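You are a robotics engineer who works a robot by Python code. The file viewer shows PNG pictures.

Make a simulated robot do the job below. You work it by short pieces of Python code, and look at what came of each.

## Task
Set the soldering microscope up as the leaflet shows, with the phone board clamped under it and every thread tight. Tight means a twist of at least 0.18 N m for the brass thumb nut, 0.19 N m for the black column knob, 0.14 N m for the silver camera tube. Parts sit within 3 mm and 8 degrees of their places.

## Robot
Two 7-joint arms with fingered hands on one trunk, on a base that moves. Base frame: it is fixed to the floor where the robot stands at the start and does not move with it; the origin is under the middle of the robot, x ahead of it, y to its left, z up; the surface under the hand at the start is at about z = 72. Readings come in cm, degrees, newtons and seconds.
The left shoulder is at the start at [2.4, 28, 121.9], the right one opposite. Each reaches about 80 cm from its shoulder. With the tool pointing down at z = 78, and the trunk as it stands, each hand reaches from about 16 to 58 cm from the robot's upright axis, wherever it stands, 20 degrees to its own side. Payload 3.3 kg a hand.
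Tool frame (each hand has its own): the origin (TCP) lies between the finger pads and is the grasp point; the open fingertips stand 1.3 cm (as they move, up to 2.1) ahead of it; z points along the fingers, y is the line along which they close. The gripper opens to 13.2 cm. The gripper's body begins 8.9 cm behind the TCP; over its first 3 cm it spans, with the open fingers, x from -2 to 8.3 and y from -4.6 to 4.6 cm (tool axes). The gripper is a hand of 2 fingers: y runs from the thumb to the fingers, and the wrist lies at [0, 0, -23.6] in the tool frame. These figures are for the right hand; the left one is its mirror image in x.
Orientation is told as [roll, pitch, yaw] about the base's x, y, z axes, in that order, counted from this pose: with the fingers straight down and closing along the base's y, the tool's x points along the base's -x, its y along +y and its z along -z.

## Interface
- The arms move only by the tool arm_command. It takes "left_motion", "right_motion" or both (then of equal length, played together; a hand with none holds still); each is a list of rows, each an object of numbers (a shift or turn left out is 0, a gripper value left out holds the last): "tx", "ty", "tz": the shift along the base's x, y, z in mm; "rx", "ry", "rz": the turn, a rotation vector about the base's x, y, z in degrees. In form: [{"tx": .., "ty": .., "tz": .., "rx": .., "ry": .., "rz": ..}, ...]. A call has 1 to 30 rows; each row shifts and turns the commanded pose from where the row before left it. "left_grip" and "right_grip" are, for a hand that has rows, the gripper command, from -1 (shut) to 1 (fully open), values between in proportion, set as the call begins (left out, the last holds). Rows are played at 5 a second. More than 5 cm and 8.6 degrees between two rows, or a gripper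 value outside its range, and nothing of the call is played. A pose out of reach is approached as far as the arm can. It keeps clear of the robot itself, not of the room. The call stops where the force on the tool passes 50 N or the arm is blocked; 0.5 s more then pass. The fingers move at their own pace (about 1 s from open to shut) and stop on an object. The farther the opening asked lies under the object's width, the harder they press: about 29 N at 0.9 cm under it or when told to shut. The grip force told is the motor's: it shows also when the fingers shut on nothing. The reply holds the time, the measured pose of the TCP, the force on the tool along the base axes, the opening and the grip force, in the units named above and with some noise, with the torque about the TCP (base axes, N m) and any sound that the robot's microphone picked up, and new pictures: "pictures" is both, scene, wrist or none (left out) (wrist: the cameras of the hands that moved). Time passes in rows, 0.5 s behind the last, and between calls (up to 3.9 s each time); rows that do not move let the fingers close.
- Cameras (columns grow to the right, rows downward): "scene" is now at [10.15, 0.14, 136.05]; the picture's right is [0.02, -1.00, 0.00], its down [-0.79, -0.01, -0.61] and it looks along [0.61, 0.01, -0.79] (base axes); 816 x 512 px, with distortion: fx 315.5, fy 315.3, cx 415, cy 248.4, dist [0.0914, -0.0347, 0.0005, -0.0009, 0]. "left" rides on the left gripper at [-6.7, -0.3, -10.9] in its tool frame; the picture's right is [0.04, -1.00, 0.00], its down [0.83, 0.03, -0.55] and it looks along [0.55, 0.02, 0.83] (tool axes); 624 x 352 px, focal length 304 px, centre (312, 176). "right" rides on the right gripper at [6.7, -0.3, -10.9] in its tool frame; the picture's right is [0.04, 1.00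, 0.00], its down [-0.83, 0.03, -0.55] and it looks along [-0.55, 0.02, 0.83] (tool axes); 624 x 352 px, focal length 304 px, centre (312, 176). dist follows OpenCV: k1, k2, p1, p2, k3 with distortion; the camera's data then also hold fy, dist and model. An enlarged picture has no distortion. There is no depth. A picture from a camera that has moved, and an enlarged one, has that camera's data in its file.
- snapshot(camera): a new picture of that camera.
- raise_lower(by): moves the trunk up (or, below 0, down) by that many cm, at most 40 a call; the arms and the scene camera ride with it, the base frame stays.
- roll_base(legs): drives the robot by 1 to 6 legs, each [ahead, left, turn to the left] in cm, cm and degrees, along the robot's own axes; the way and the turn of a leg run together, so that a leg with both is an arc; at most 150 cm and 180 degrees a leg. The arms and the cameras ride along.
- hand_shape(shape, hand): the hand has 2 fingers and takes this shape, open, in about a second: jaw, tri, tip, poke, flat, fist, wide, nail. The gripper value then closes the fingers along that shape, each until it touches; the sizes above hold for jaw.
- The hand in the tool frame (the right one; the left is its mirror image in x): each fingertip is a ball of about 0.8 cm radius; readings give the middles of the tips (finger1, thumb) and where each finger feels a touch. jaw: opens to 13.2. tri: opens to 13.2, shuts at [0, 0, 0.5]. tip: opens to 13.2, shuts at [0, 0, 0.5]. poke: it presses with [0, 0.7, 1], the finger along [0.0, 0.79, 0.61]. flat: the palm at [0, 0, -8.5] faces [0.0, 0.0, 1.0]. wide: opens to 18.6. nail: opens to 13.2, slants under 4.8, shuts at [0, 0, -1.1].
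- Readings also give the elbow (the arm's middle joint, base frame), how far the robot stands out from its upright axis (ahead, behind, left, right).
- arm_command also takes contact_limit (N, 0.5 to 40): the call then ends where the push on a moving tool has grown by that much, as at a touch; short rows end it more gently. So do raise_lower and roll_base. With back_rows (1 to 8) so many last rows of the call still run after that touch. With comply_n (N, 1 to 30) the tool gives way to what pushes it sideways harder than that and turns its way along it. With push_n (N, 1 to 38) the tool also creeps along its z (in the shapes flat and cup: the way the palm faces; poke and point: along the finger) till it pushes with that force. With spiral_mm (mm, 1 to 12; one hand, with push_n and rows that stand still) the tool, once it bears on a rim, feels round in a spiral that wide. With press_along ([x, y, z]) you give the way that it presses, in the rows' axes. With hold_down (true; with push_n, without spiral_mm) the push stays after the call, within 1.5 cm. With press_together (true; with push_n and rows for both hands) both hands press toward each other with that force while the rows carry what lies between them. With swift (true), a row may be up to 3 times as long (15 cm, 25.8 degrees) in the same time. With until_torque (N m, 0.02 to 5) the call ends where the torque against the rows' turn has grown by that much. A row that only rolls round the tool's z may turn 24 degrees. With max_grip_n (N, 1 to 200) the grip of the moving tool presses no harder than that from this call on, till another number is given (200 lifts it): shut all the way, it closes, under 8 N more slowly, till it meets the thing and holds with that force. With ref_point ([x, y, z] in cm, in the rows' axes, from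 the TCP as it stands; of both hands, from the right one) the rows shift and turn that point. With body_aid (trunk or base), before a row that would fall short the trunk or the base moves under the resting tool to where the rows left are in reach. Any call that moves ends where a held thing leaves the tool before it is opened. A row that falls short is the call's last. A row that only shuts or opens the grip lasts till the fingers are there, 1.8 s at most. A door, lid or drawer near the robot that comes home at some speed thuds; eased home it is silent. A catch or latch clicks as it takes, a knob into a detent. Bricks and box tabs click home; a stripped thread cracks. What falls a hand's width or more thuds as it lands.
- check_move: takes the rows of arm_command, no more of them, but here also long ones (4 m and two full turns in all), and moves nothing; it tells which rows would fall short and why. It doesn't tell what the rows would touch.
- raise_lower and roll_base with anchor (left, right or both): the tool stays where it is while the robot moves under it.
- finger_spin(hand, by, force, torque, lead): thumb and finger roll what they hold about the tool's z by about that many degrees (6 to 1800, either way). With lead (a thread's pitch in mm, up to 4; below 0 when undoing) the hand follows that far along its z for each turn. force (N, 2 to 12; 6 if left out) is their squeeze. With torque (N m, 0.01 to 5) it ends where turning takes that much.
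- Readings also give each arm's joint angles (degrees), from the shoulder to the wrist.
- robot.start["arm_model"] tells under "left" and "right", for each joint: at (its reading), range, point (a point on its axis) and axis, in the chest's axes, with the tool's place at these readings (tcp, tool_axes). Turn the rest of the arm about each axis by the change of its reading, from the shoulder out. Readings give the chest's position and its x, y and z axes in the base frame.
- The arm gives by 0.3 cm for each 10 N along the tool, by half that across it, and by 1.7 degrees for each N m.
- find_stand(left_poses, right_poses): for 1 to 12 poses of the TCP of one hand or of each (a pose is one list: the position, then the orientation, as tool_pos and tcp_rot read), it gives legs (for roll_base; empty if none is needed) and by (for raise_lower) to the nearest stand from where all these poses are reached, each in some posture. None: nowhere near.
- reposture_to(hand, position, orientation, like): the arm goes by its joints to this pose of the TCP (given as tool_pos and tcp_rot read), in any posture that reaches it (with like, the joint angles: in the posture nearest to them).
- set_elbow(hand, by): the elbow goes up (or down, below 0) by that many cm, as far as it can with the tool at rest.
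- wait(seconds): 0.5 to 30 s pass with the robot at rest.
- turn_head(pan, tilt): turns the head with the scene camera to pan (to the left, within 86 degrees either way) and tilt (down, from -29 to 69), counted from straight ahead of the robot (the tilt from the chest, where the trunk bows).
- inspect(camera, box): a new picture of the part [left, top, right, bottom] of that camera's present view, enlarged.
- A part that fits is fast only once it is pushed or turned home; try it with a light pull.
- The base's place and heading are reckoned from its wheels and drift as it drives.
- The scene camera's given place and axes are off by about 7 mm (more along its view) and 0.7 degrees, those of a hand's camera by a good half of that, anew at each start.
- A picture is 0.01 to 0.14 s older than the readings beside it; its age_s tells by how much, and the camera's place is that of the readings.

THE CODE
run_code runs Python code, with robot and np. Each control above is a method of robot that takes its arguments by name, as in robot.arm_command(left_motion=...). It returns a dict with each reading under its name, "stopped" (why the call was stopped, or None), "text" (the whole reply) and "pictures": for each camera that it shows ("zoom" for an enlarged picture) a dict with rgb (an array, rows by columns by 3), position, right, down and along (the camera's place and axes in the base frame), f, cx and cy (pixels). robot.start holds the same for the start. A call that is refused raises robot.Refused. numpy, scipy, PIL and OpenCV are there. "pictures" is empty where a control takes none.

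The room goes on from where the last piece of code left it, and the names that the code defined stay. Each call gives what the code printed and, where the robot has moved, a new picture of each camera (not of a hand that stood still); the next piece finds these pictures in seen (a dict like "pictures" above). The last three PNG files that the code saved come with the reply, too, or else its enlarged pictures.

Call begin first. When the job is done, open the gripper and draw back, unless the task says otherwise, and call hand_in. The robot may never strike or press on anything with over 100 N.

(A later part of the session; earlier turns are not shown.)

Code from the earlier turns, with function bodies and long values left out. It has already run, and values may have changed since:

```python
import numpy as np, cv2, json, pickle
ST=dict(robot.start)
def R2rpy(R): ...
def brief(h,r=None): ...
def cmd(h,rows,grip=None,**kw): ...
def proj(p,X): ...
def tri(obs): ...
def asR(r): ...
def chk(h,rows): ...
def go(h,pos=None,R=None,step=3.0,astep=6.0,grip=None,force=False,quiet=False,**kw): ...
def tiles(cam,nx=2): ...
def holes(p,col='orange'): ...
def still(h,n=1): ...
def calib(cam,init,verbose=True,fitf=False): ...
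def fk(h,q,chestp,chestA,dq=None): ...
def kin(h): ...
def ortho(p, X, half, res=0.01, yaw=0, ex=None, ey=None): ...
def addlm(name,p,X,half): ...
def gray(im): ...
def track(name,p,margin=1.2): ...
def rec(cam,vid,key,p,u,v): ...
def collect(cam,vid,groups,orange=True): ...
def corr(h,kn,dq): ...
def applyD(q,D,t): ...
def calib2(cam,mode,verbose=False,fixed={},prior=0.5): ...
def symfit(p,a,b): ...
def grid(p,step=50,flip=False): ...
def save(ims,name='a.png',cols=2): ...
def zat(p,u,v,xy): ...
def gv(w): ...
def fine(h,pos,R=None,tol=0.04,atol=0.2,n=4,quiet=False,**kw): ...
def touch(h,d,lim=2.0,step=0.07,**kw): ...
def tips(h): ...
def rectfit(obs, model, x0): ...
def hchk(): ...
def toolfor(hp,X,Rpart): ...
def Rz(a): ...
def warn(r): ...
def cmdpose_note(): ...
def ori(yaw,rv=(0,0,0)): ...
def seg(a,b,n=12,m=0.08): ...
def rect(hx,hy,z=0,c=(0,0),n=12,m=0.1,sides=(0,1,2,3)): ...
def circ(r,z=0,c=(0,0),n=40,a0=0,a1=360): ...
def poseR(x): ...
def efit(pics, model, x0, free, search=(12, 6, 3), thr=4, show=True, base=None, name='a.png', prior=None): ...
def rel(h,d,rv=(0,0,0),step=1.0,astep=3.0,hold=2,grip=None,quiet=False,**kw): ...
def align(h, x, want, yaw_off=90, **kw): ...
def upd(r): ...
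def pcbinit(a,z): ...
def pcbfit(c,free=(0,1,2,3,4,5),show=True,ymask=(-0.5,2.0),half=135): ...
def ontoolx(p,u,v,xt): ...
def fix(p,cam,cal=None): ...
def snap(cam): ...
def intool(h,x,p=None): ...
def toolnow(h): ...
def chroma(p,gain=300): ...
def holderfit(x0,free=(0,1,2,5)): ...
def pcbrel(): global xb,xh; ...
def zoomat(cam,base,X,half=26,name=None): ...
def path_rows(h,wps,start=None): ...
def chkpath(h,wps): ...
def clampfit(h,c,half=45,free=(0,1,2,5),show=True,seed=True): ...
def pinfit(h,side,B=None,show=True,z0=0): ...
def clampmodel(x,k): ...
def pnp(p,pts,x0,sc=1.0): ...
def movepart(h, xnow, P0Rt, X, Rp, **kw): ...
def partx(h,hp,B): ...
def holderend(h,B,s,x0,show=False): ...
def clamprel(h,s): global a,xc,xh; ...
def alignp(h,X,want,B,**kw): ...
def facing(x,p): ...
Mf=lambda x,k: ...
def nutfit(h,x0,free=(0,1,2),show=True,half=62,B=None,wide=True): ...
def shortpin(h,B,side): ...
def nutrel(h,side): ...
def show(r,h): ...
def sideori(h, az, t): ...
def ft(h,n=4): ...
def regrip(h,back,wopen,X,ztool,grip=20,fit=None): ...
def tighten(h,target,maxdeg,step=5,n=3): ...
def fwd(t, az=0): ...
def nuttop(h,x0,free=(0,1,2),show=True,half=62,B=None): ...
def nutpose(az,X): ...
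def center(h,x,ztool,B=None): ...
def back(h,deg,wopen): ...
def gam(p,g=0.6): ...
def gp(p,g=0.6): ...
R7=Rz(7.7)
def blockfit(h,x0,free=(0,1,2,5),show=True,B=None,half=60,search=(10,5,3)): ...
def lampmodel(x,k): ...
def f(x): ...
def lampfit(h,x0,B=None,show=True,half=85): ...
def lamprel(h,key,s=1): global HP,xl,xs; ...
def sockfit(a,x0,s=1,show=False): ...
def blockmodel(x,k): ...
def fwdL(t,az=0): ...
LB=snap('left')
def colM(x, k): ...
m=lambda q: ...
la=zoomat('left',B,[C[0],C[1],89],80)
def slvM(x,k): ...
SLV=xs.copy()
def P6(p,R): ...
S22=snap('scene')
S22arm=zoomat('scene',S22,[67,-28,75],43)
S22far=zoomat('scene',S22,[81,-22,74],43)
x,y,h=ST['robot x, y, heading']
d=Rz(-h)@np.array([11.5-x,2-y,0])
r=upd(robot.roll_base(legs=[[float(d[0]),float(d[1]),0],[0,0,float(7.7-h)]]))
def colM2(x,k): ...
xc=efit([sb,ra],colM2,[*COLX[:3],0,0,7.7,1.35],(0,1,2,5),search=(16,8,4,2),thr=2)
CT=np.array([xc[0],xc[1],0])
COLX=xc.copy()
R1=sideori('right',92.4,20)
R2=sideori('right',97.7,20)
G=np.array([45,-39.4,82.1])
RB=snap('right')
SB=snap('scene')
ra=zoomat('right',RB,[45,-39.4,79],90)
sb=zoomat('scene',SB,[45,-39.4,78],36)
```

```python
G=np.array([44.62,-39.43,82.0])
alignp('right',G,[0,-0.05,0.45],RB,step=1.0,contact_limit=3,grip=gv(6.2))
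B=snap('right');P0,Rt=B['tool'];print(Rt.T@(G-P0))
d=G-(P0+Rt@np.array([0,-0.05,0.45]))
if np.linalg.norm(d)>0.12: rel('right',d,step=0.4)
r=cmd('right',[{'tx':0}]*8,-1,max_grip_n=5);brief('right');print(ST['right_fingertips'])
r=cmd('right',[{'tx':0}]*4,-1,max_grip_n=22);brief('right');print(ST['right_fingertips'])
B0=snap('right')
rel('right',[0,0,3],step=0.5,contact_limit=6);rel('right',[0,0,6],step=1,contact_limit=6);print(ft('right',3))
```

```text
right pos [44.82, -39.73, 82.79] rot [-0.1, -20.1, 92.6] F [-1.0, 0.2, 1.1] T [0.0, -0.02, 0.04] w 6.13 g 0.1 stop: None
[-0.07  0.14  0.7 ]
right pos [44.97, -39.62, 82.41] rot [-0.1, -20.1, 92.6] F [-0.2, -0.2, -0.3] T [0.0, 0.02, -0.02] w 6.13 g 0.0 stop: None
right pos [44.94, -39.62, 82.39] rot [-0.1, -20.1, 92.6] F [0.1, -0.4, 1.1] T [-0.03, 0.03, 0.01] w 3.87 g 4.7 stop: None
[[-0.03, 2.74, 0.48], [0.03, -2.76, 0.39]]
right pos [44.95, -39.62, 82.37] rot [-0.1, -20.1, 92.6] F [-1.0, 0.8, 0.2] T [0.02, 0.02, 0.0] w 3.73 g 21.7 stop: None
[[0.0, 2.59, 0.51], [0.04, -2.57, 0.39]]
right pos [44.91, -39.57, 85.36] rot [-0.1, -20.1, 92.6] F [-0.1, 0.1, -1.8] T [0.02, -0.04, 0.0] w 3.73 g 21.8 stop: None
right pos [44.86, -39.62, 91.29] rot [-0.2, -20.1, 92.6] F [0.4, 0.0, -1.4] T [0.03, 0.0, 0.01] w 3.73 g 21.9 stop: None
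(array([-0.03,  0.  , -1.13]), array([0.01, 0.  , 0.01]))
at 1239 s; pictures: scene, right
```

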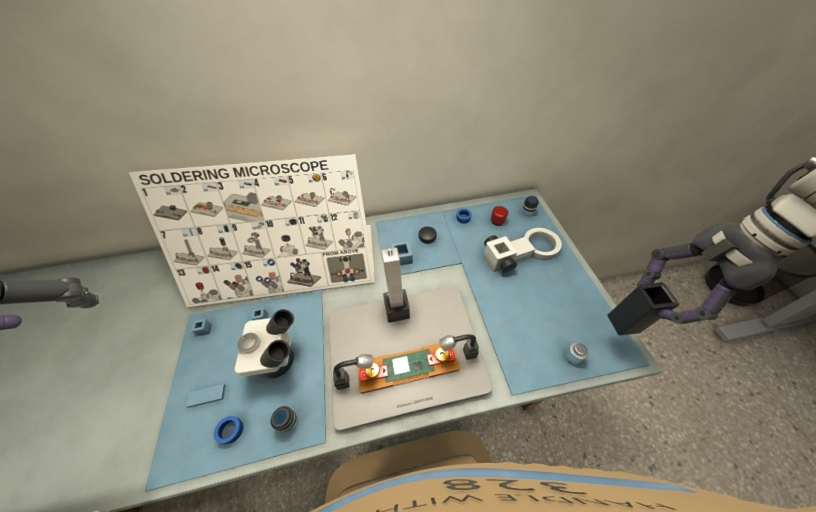

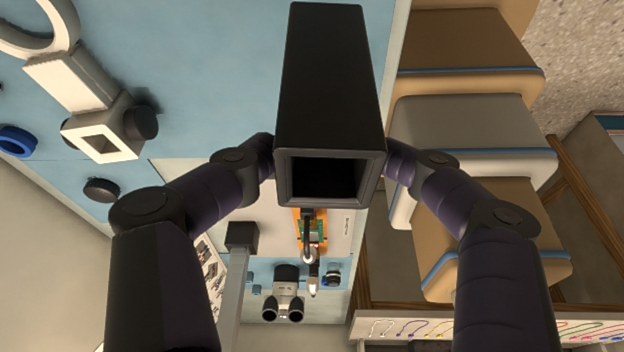

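```python
go('right',[54,-20,107.6],R2,step=2,astep=3,contact_limit=4)
go('right',[CT[0]+0.25,CT[1]-0.2,107.6],R2,step=1.5,contact_limit=3)
RL=sideori('left',-82.3,45)
print(R2rpy(RL));chkpath('left',[([45,36,106],sideori('left',-82.3,10)),([52,24,101],RL)])
```

```text
right pos [53.8, -19.89, 107.79] rot [0.0, -20.1, 97.6] F [0.0, 0.5, -1.1] T [0.04, -0.01, 0.02] w 3.73 g 21.5 stop: None
right pos [54.89, 2.32, 107.51] rot [-0.2, -19.8, 97.9] F [-0.7, -0.2, -1.5] T [0.0, 0.01, 0.01] w 3.73 g 21.8 stop: None
[-0.  45.  97.7]
every row is in reach
at 1261 s; pictures: scene, right
```

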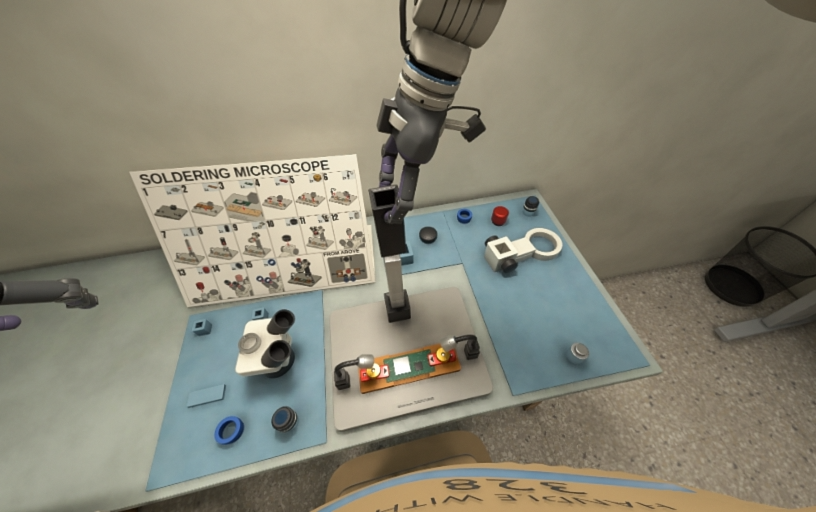

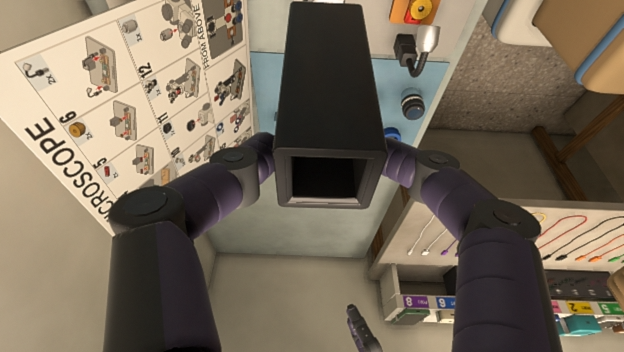

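```python
go('left',[45,36,106],sideori('left',-82.3,10),grip=0.6)
go('left',[52.7,18,97],RL,step=2,astep=4,contact_limit=3)
def look2(X,hl=55,hs=45):
    global LB,SB,la,sb
    LB=snap('left');SB=snap('scene');la=zoomat('left',LB,X,hl);sb=zoomat('scene',SB,X,hs)
look2([CT[0],CT[1],98],75,50);save([la,sb])
```

```text
left pos [44.97, 36.08, 106.02] rot [0.2, 10.0, 97.6] F [-0.2, 1.0, -0.4] T [0.01, -0.03, 0.03] w 10.47 g 0.1 stop: None
left pos [52.76, 18.03, 97.07] rot [0.2, 44.7, 98.1] F [-0.4, -0.1, -0.8] T [0.0, 0.01, -0.01] w 10.47 g 0.1 stop: None
at 1274 s; pictures: scene, left, a.png
```

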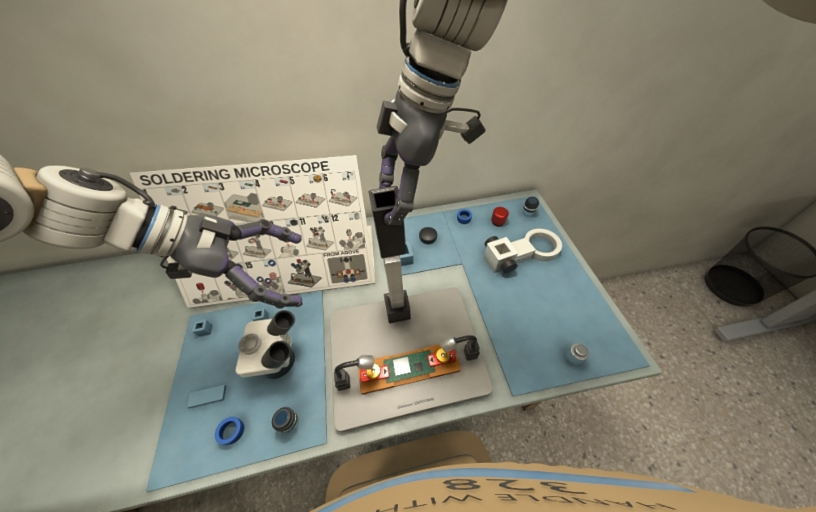

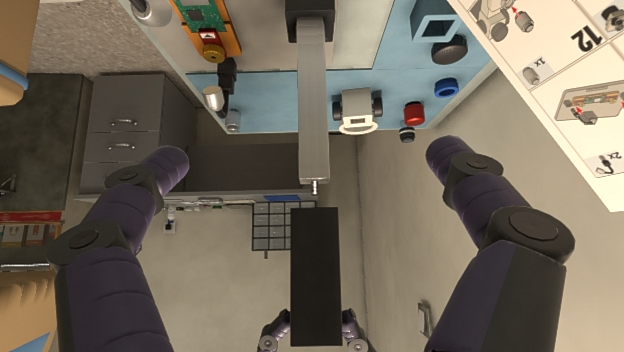

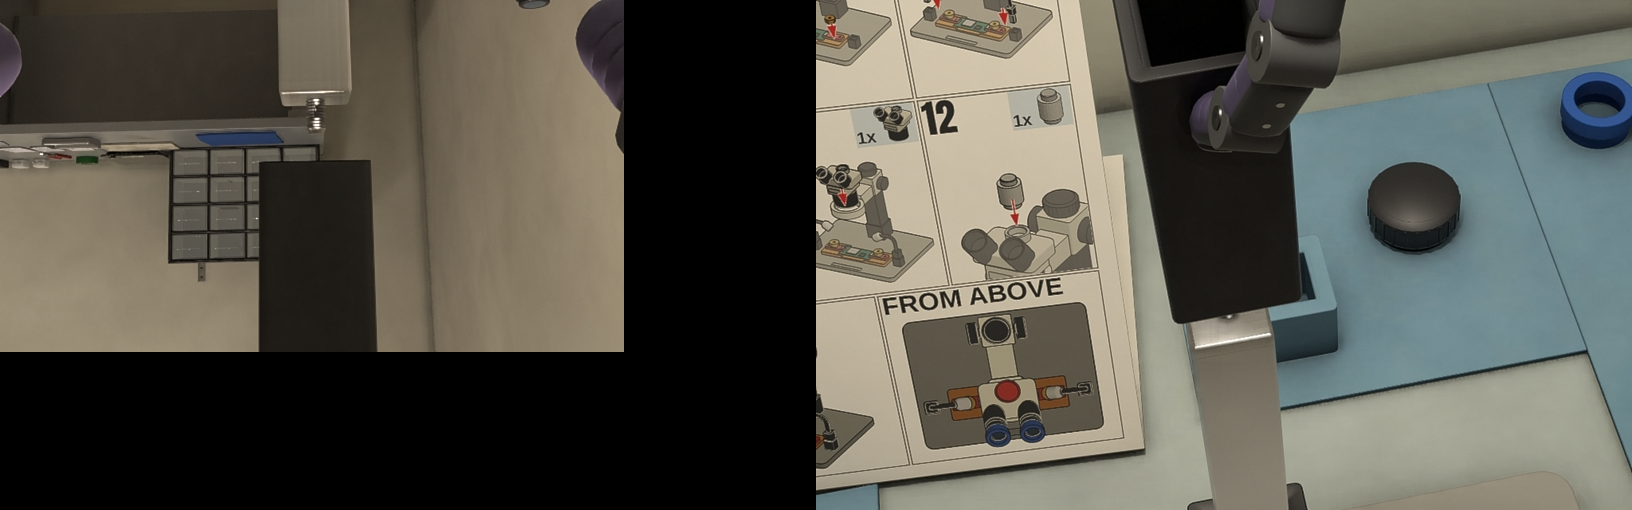

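```python
def slvB(x,k): # origin: bottom centre
    h=2.05
    if k==0: return np.vstack([rect(h,h,0.03,sides=(0,),m=0.15),seg([h,h-.1,0.5],[h,h-.1,7],16),seg([-h,h-.1,0.5],[-h,h-.1,7],16)])
    return np.vstack([rect(h,h,0.05,sides=(1,),m=0.15),seg([-h+.1,h,0.5],[-h+.1,h,10],16),seg([-h+.1,-h,0.5],[-h+.1,-h,7],16)])
def colT(x,k):
    h=1.35
    if k==0: return np.vstack([rect(h,h,0,sides=(0,),m=0.15),seg([h,h-.1,-0.3],[h,h-.1,-5],16),seg([-h,h-.1,-0.3],[-h,h-.1,-5],16)])
    return np.vstack([rect(h,h,0,sides=(1,),m=0.15),seg([-h+.1,h,-0.3],[-h+.1,h,-8],16),seg([-h+.1,-h,-0.3],[-h+.1,-h,-8],16)])
xc=efit([la,sb],colT,[CT[0],CT[1],95.05,0,0,7.7],(0,1,2),search=(12,6,3),thr=2,show=False);o1=efit.ov
xs=efit([la,sb],slvB,[CT[0],CT[1],97.7,0,0,7.7],(0,1,2,3,4,5),search=(12,6,3),thr=2,show=False);o2=efit.ov
save([np.maximum(a,b) for a,b in zip(o1,o2)]);print(xc[:3]-xs[:3])
```

```text
efit [54.92  2.69 94.93  0.    0.    7.7 ] n 68 med 0.25 inl 0.76
efit [54.84  2.44 97.59 -1.68 -0.29  5.91] n 88 med 0.52 inl 0.83
[ 0.09  0.25 -2.66]
at 1274 s; pictures: a.png
```

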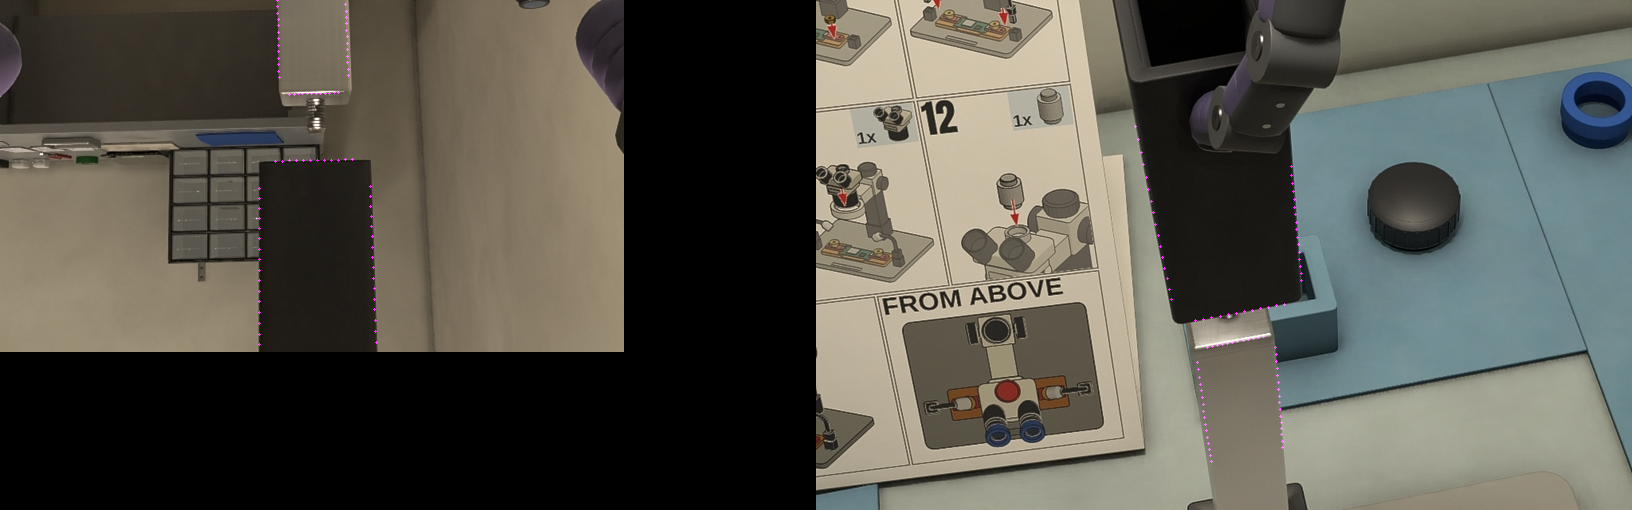

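```python
rel('right',[0.08,0,-2.1],rv=R7@[1.5,0,0.5],step=0.4,astep=0.5,contact_limit=2)
look2([CT[0],CT[1],98],75,50)
xc=efit([la,sb],colT,xc,(0,1),search=(6,3),thr=2,show=False);o1=efit.ov
xs=efit([la,sb],slvB,[xc[0],xc[1],95.5,0,0,7.7],(0,1,2,3,4,5),search=(8,5,3),thr=2,show=False);o2=efit.ov
save([np.maximum(a,b) for a,b in zip(o1,o2)]);print(xc[:3]-xs[:3])
```

```text
right pos [55.14, 2.24, 105.37] rot [-0.2, -21.5, 98.5] F [-0.8, 0.2, -1.1] T [0.02, -0.01, -0.03] w 3.73 g 22.5 stop: None
efit [54.91  2.69 94.93  0.    0.    7.7 ] n 57 med 0.31 inl 0.75
efit [54.95  2.73 95.55 -1.07 -0.41  6.46] n 84 med 0.44 inl 0.83
[-0.04 -0.04 -0.62]
at 1276 s; pictures: scene, right, a.png
```

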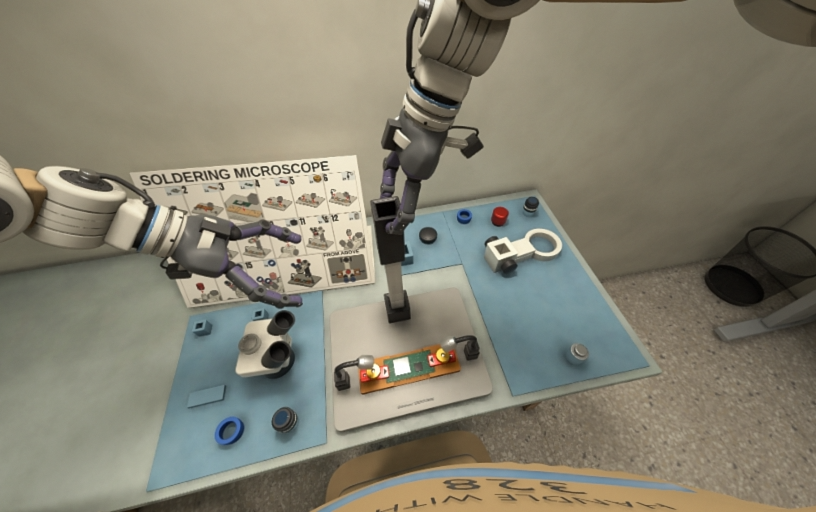

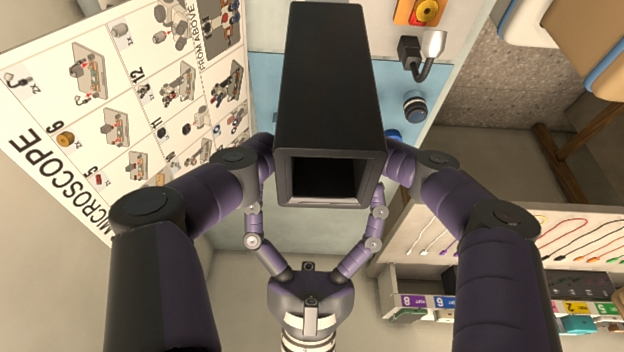

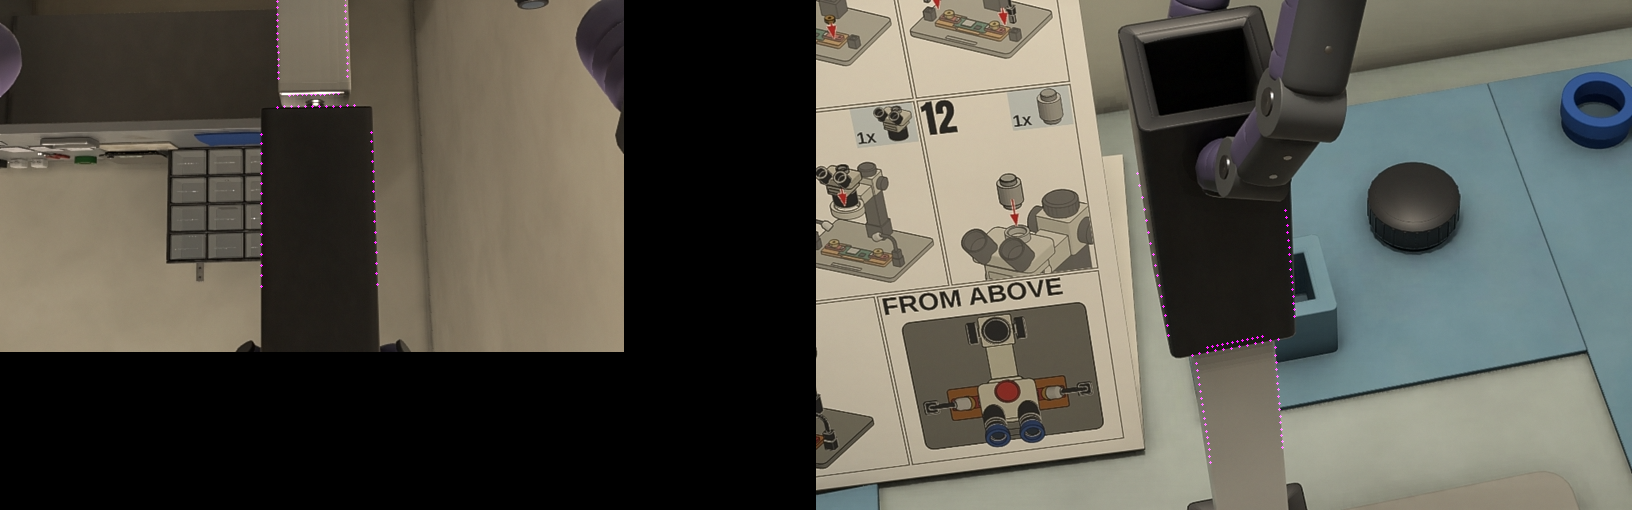

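```python
r=touch('right',[0,0,-2.0],lim=2.5,step=0.08);print(r['stopped'])
if not r['stopped']:
    r=touch('right',[0,0,-6],lim=3.5,step=0.25);print(r['stopped']);print(ft('right',3))
```

```text
right pos [55.04, 2.22, 103.62] rot [-0.2, -21.5, 98.5] F [0.3, 0.4, -0.6] T [-0.02, 0.01, -0.02] w 3.73 g 22.6 stop: None
None
right pos [55.19, 2.19, 97.49] rot [-0.1, -21.4, 98.3] F [-0.3, 0.6, -0.5] T [-0.01, 0.03, -0.03] w 3.73 g 22.3 stop: None
None
(array([-0.17, -0.07, -1.43]), array([-0.02,  0.03, -0.01]))
at 1287 s; pictures: scene, right
```

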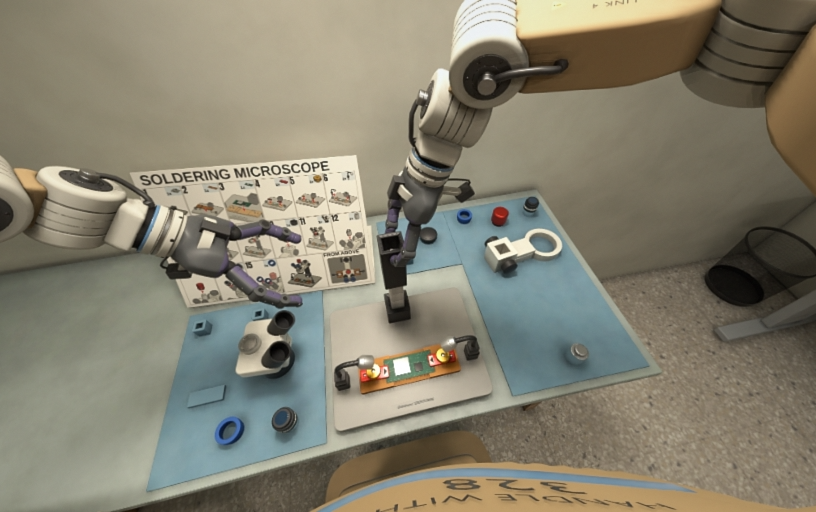

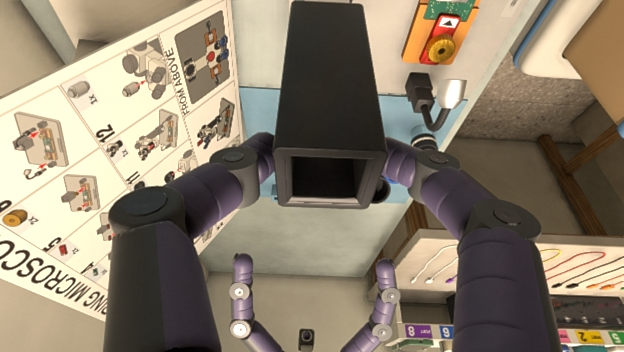

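```python
r=touch('right',[0,0,-7.5],lim=3.5,step=0.3);print(r['stopped'])
look2([CT[0],CT[1],95],90,50);save([la,sb])
```

```text
right pos [55.11, 2.16, 90.03] rot [-0.1, -21.4, 98.3] F [-0.5, 1.6, -0.2] T [0.02, -0.01, -0.03] w 3.73 g 22.4 stop: None
None
at 1292 s; pictures: scene, right, a.png
```

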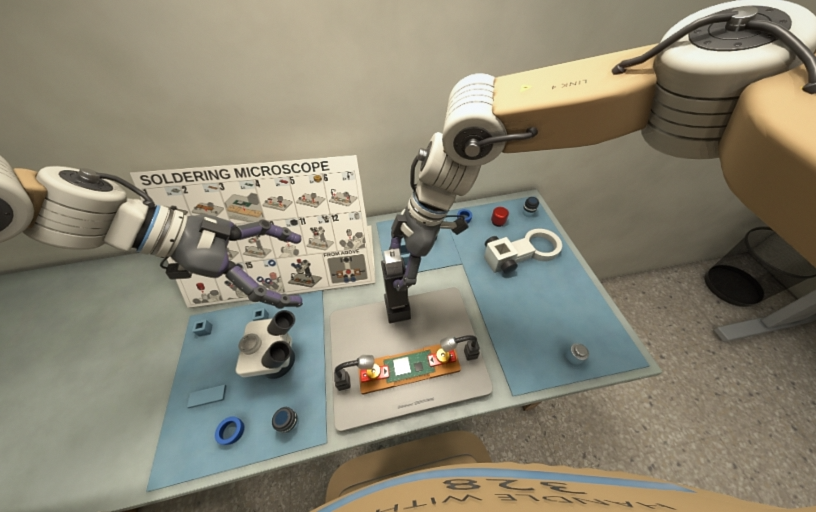

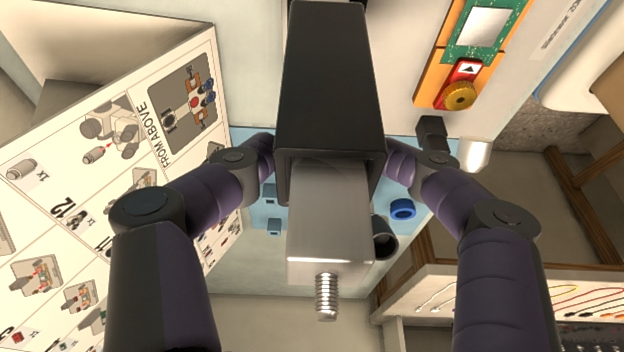

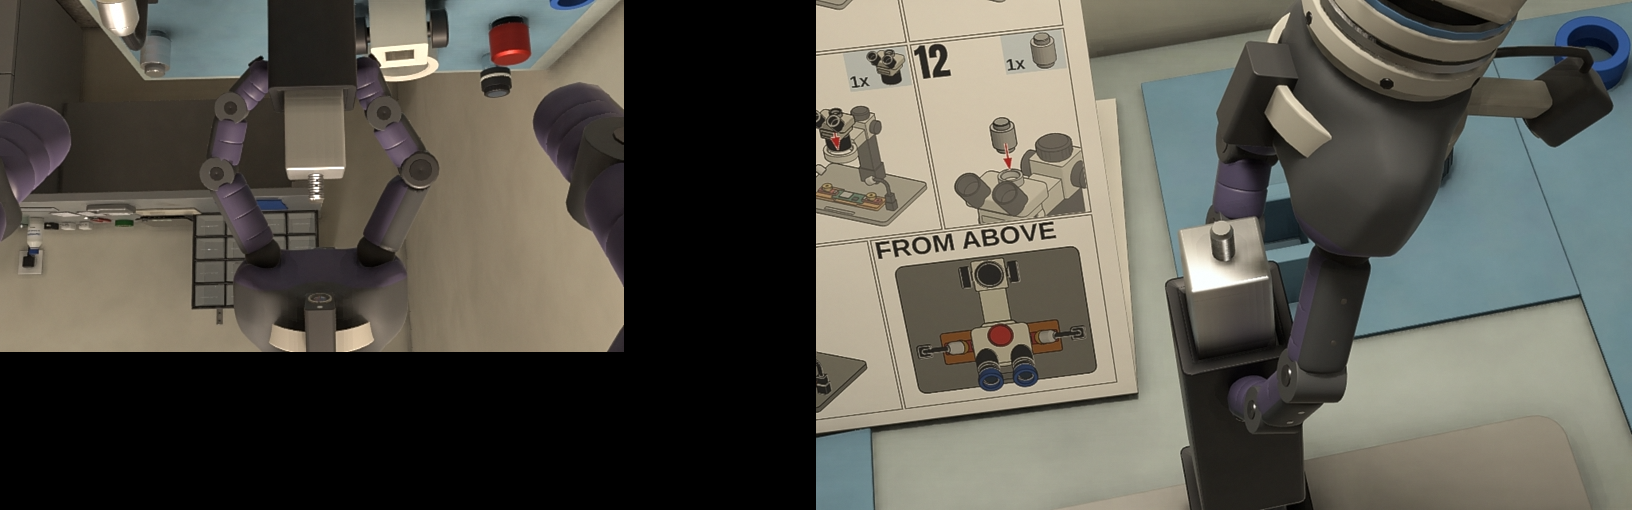

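```python
r=touch('right',[0,0.1,-2.6],lim=3.5,step=0.09);print(r['stopped'])
r=cmd('right',[{'tx':0}]*6,push_n=5,press_along=[0,0,-1]);brief('right')
r=cmd('right',[{'tx':0}]*6,gv(6.5));brief('right')
rel('right',R7@[0,-7,5],step=1,contact_limit=3)
look2([CT[0],CT[1],84],90,50);RB=snap('right');save([la,sb])
```

```text
right pos [55.05, 2.33, 88.29] rot [0.0, -21.4, 98.3] F [-0.7, 0.4, 0.7] T [-0.01, 0.01, -0.03] w 3.73 g 21.9 stop: stopped in row 22 (right hand): the force on the tool changed by as much as was asked; the commanded pose now lies on the row's line, as far along as the tool got
stopped in row 22 (right hand): the force on the tool changed by as much as was asked; the commanded pose now lies on the row's line, as far along as the tool got
right pos [55.04, 2.36, 88.25] rot [-0.1, -21.5, 98.3] F [-0.3, 0.7, 3.7] T [0.0, 0.02, -0.02] w 3.76 g 21.7 stop: None
right pos [55.05, 2.3, 88.25] rot [-0.1, -21.4, 98.3] F [-0.4, 0.3, -0.6] T [-0.01, 0.01, -0.02] w 6.48 g 0.0 stop: None
right pos [56.03, -4.78, 93.09] rot [-0.1, -21.5, 98.3] F [-0.1, 0.2, -0.3] T [-0.03, 0.01, 0.0] w 6.48 g 0.1 stop: None
at 1306 s; pictures: scene, right, a.png
```

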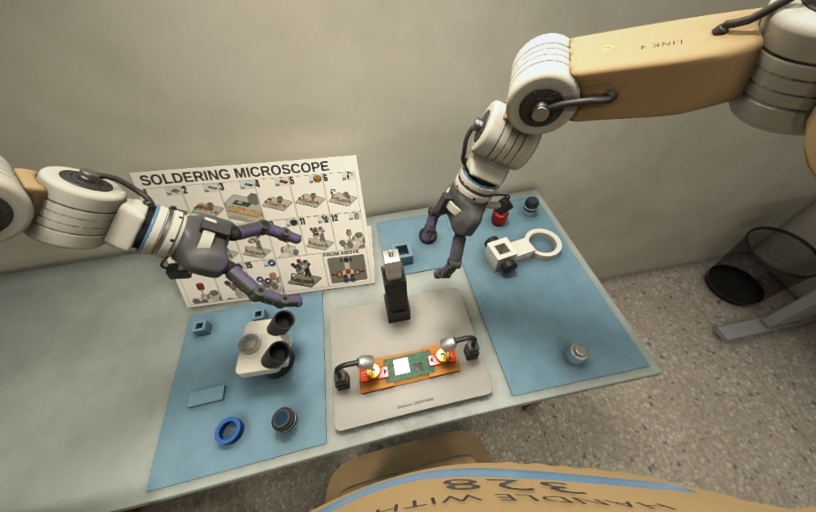

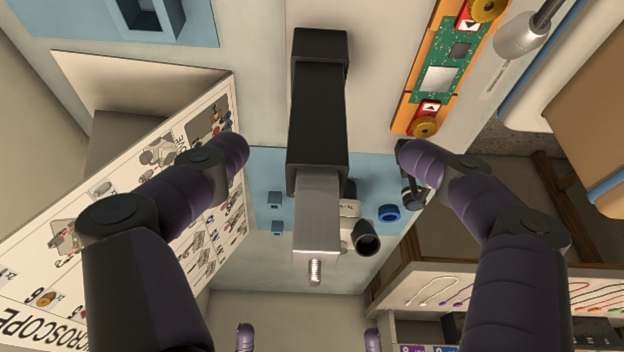

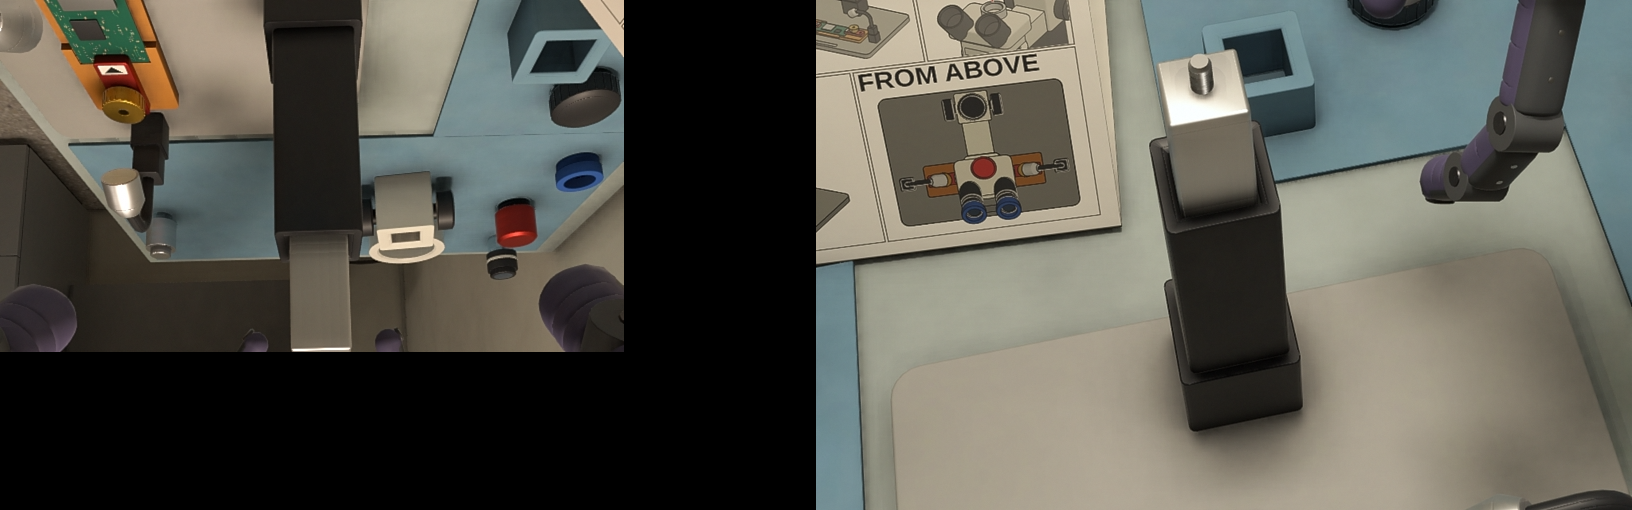

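```python
SB=snap('scene');sA=zoomat('scene',SB,[67,-27,75],40)
save([sA],'a.png')
A0=np.array([66,-21.5,0])
for yaw in(195,):
    chkpath('right',[([58,-16,96],ori(130)),(A0+[0,0,90],ori(yaw)),(A0+[0,0,77],ori(yaw)),(A0+[0,0,90],ori(yaw)),([60,-16,103],ori(150)),([55,-8,104],ori(97.7)),(CT+[0,0,104],ori(97.7)),(CT+[0,0,94],ori(97.7))])
```

```text
every row is in reach
at 1306 s; pictures: scene, a.png
```

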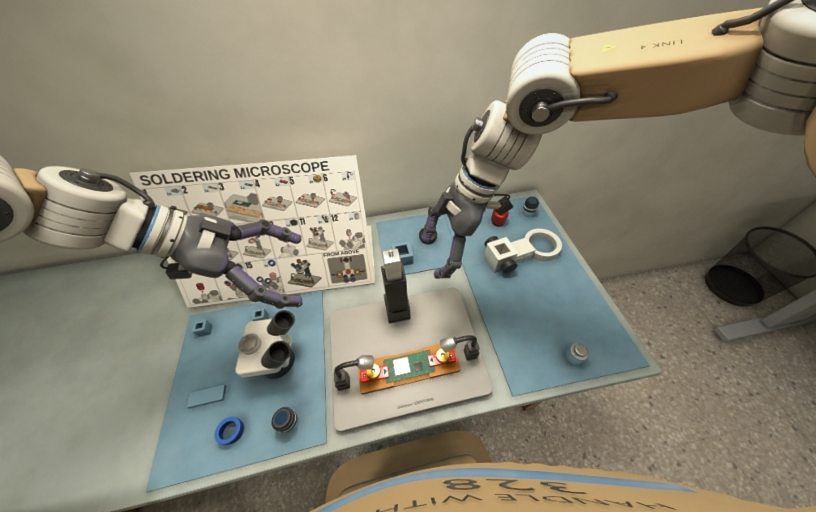

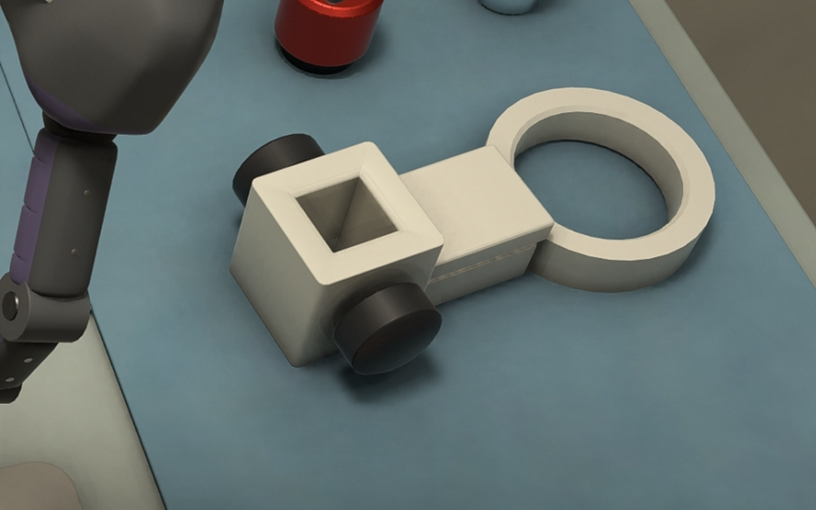

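```python
go('right',[58,-16,96],ori(130),step=2,astep=5,grip=gv(8.5))
go('right',A0+[0,0,89],ori(195),step=2,astep=6)
RB=snap('right');ra=zoomat('right',RB,[67,-27,76],125);save([ra])
```

```text
right pos [58.09, -15.87, 95.91] rot [-0.1, 0.1, 130.1] F [0.0, -0.2, 0.2] T [0.01, -0.03, -0.01] w 8.18 g 0.1 stop: None
right pos [65.82, -21.43, 89.13] rot [0.4, 0.3, -165.2] F [-0.4, -1.0, 0.2] T [-0.01, -0.02, -0.03] w 8.18 g 0.0 stop: None
at 1311 s; pictures: scene, right, a.png
```

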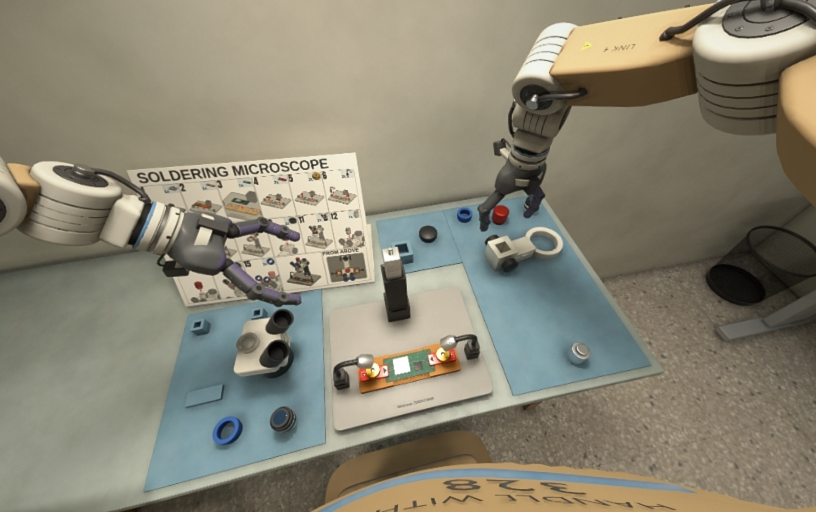

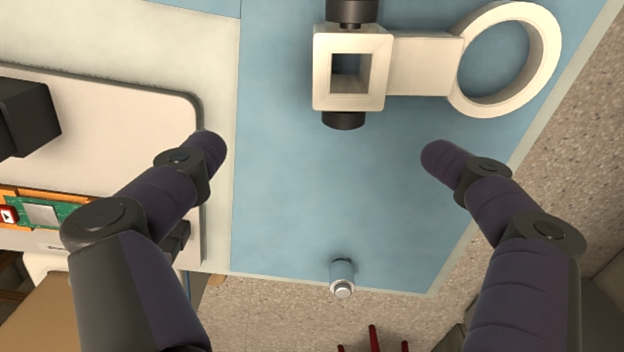

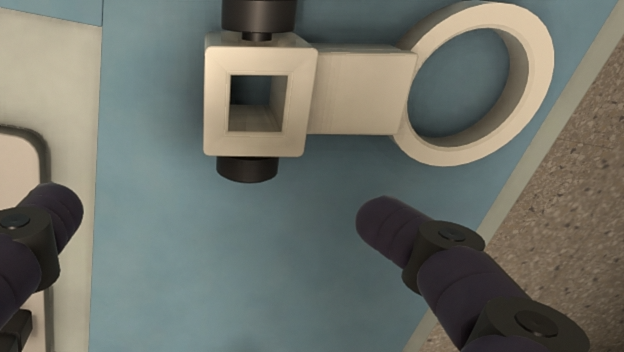

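```python
P=[]
for a,b in[((205,45),(251,180)),((319,47),(372,141)),((304,156),(444,245)),((203,155),(323,285)),((417,53),(488,146)),((397,135),(553,223))]:
    X,e=tri([(ra,*a),(sA,*b)]);P.append(X);print(X,np.round(e,2))
c=np.mean(P[:4],0);d=(P[1]+P[2]-P[0]-P[3]);az=np.degrees(np.arctan2(d[1],d[0]));print(c,az)
# part frame: origin = block top centre, ring toward -x (as in the final pose)
def armM(x,k):
    h,hi,L,ro,ri,zr,zn,wn,ln=x[6:15]
    return np.vstack([rect(h,h,-0.05,n=10,m=0.15),rect(hi,hi,-0.1,n=8,m=0.15),circ(ro,zr,(-L,0),40,40,320),circ(ri,zr-0.2,(-L,0),40,30,330),seg([-h-2,wn,zn],[-ln,wn,zn]),seg([-h-2,-wn,zn],[-ln,-wn,zn]),seg([-ln,-wn,zn],[-ln,wn,zn])])
xa=efit([ra,sA],armM,[*c,0,0,az+180,2.6,1.45,12.5,4.6,3.4,-3.8,-2.2,2.1,8.2],(0,1,2,5,6,7,8,9,10,11,12,13,14),search=(10,6,3,2),thr=2)
```

```text
[ 68.81 -20.21  78.15] [0.12 0.12]
[ 70.32 -25.41  78.01] [0.11 0.11]
[ 65.13 -26.89  77.98] [0.02 0.02]
[ 63.61 -21.69  78.22] [0.1 0.1]
[ 71.43 -31.1   75.65] [0.06 0.06]
[ 67.24 -32.36  75.82] [0.06 0.06]
[ 66.97 -23.55  78.09] -73.78068605380028
efit [ 66.99 -23.56  78.12   0.     0.   106.19   2.72   1.43  12.76   4.52   3.35  -3.51  -2.4    2.19   8.76] n 334 med 0.27 inl 0.8
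at 1311 s; pictures: a.png
```

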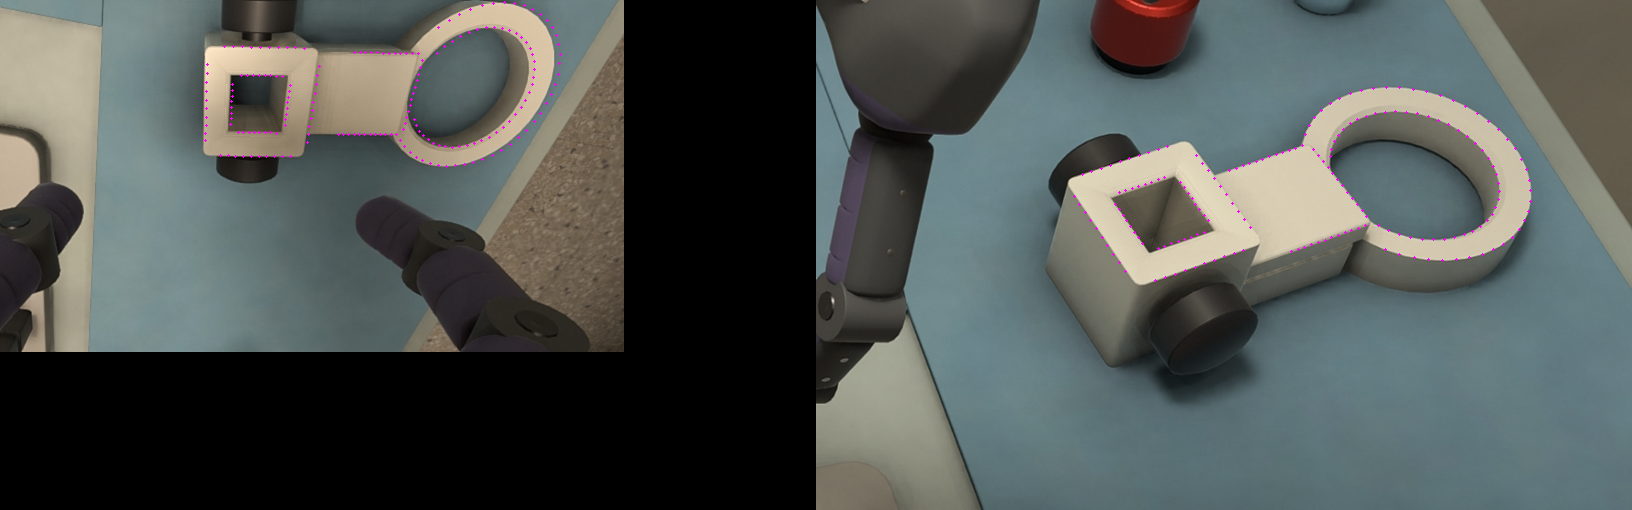

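```python
ARM=xa.copy()
go('right',[xa[0],xa[1],82.5],ori(196.2),step=1.5,contact_limit=3,grip=gv(7.6))
RB=snap('right');ra=zoomat('right',RB,xa[:3],90)
def blkM(x,k): return np.vstack([rect(2.72,2.72,-0.05,n=12,m=0.15),rect(1.43,1.43,-0.1,n=8,m=0.15)])
xb=efit([ra],blkM,xa[:6],(0,1,2,5),search=(14,6,3),thr=2)
P0,Rt=RB['tool'];print(Rt.T@(xb[:3]-P0),R2rpy(Rt),ST['right_fingertips'])
```

```text
right pos [66.99, -23.65, 82.31] rot [-0.5, -0.4, -163.5] F [-0.6, 0.3, -0.4] T [-0.02, 0.02, -0.01] w 7.4 g 0.0 stop: None
efit [ 66.83 -23.4   78.11   0.     0.   106.29] n 80 med 0.42 inl 0.91
[ 0.22 -0.03  4.2 ] [  -0.58   -0.49 -163.53] [[-0.01, 4.52, 0.48], [-0.05, -4.56, 0.4]]
at 1315 s; pictures: scene, right, a.png
```

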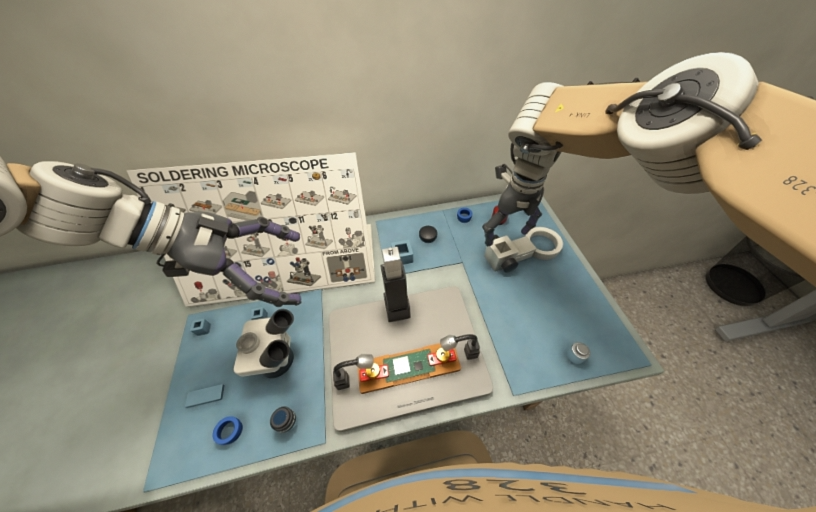

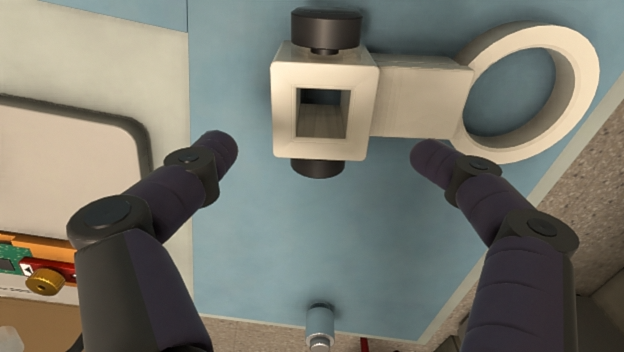

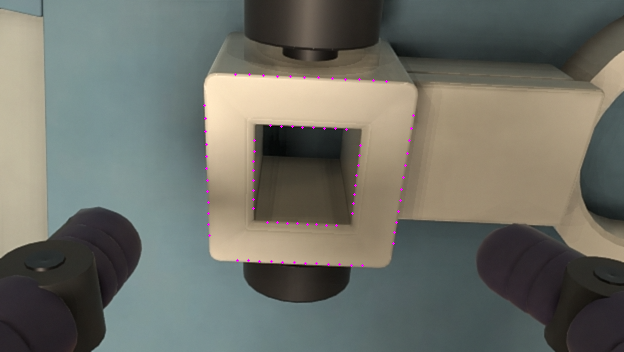

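```python
alignp('right',xb[:3],[0,-0.03,-0.72],RB,step=0.6,contact_limit=3)
B=snap('right');ra=zoomat('right',B,xb[:3],120);xb=efit([ra],blkM,xb[:6],(0,1,2),search=(8,4,2),thr=2,show=False)
P0,Rt=B['tool'];print(Rt.T@(xb[:3]-P0));d=xb[:3]-(P0+Rt@np.array([0,-0.03,-0.72]))
if np.linalg.norm(d)>0.12: rel('right',d,step=0.3,contact_limit=3)
r=cmd('right',[{'tx':0}]*8,-1,max_grip_n=7);brief('right');print(ST['right_fingertips'])
r=cmd('right',[{'tx':0}]*4,-1,max_grip_n=28);brief('right');print(ST['right_fingertips'])
rel('right',[0,0,2.5],step=0.3,contact_limit=10);print(ft('right',3))
```

```text
! right hand out of reach, approached as far as the arm can: row 7 (row 7: joint 3 at its end (1 is at the shoulder); short by 0.3 cm and 0.0 degrees)
right pos [67.11, -23.47, 78.81] rot [-0.4, -0.2, -163.5] F [0.3, 0.2, 0.7] T [0.0, 0.01, -0.03] w 7.4 g 0.1 stop: None
efit [ 66.99 -23.42  78.04   0.     0.   106.29] n 80 med 0.43 inl 0.9
[ 0.07 -0.1   0.7 ]
right pos [67.05, -23.52, 77.84] rot [-0.4, -0.1, -163.5] F [-0.7, -0.2, 0.0] T [-0.03, 0.0, -0.01] w 7.4 g 0.0 stop: None
right pos [67.04, -23.53, 77.83] rot [-0.4, -0.1, -163.5] F [-0.7, 1.7, 0.2] T [0.02, 0.03, -0.02] w 4.93 g 6.6 stop: None
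[[0.02, 3.33, 0.57], [-0.08, -3.21, 0.45]]
right pos [67.04, -23.53, 77.79] rot [-0.4, -0.1, -163.5] F [-0.3, 2.9, -0.1] T [0.0, -0.01, -0.01] w 4.8 g 27.9 stop: None
[[-0.01, 3.21, 0.43], [-0.01, -3.17, 0.37]]
right pos [67.11, -23.48, 80.23] rot [-0.5, 0.0, -163.5] F [0.2, 0.0, -6.1] T [0.28, 0.07, 0.02] w 4.83 g 27.9 stop: None
(array([-0.5 ,  0.13, -5.9 ]), array([0.23, 0.07, 0.01]))
at 1326 s; pictures: scene, right, 2033_zoom.png
```

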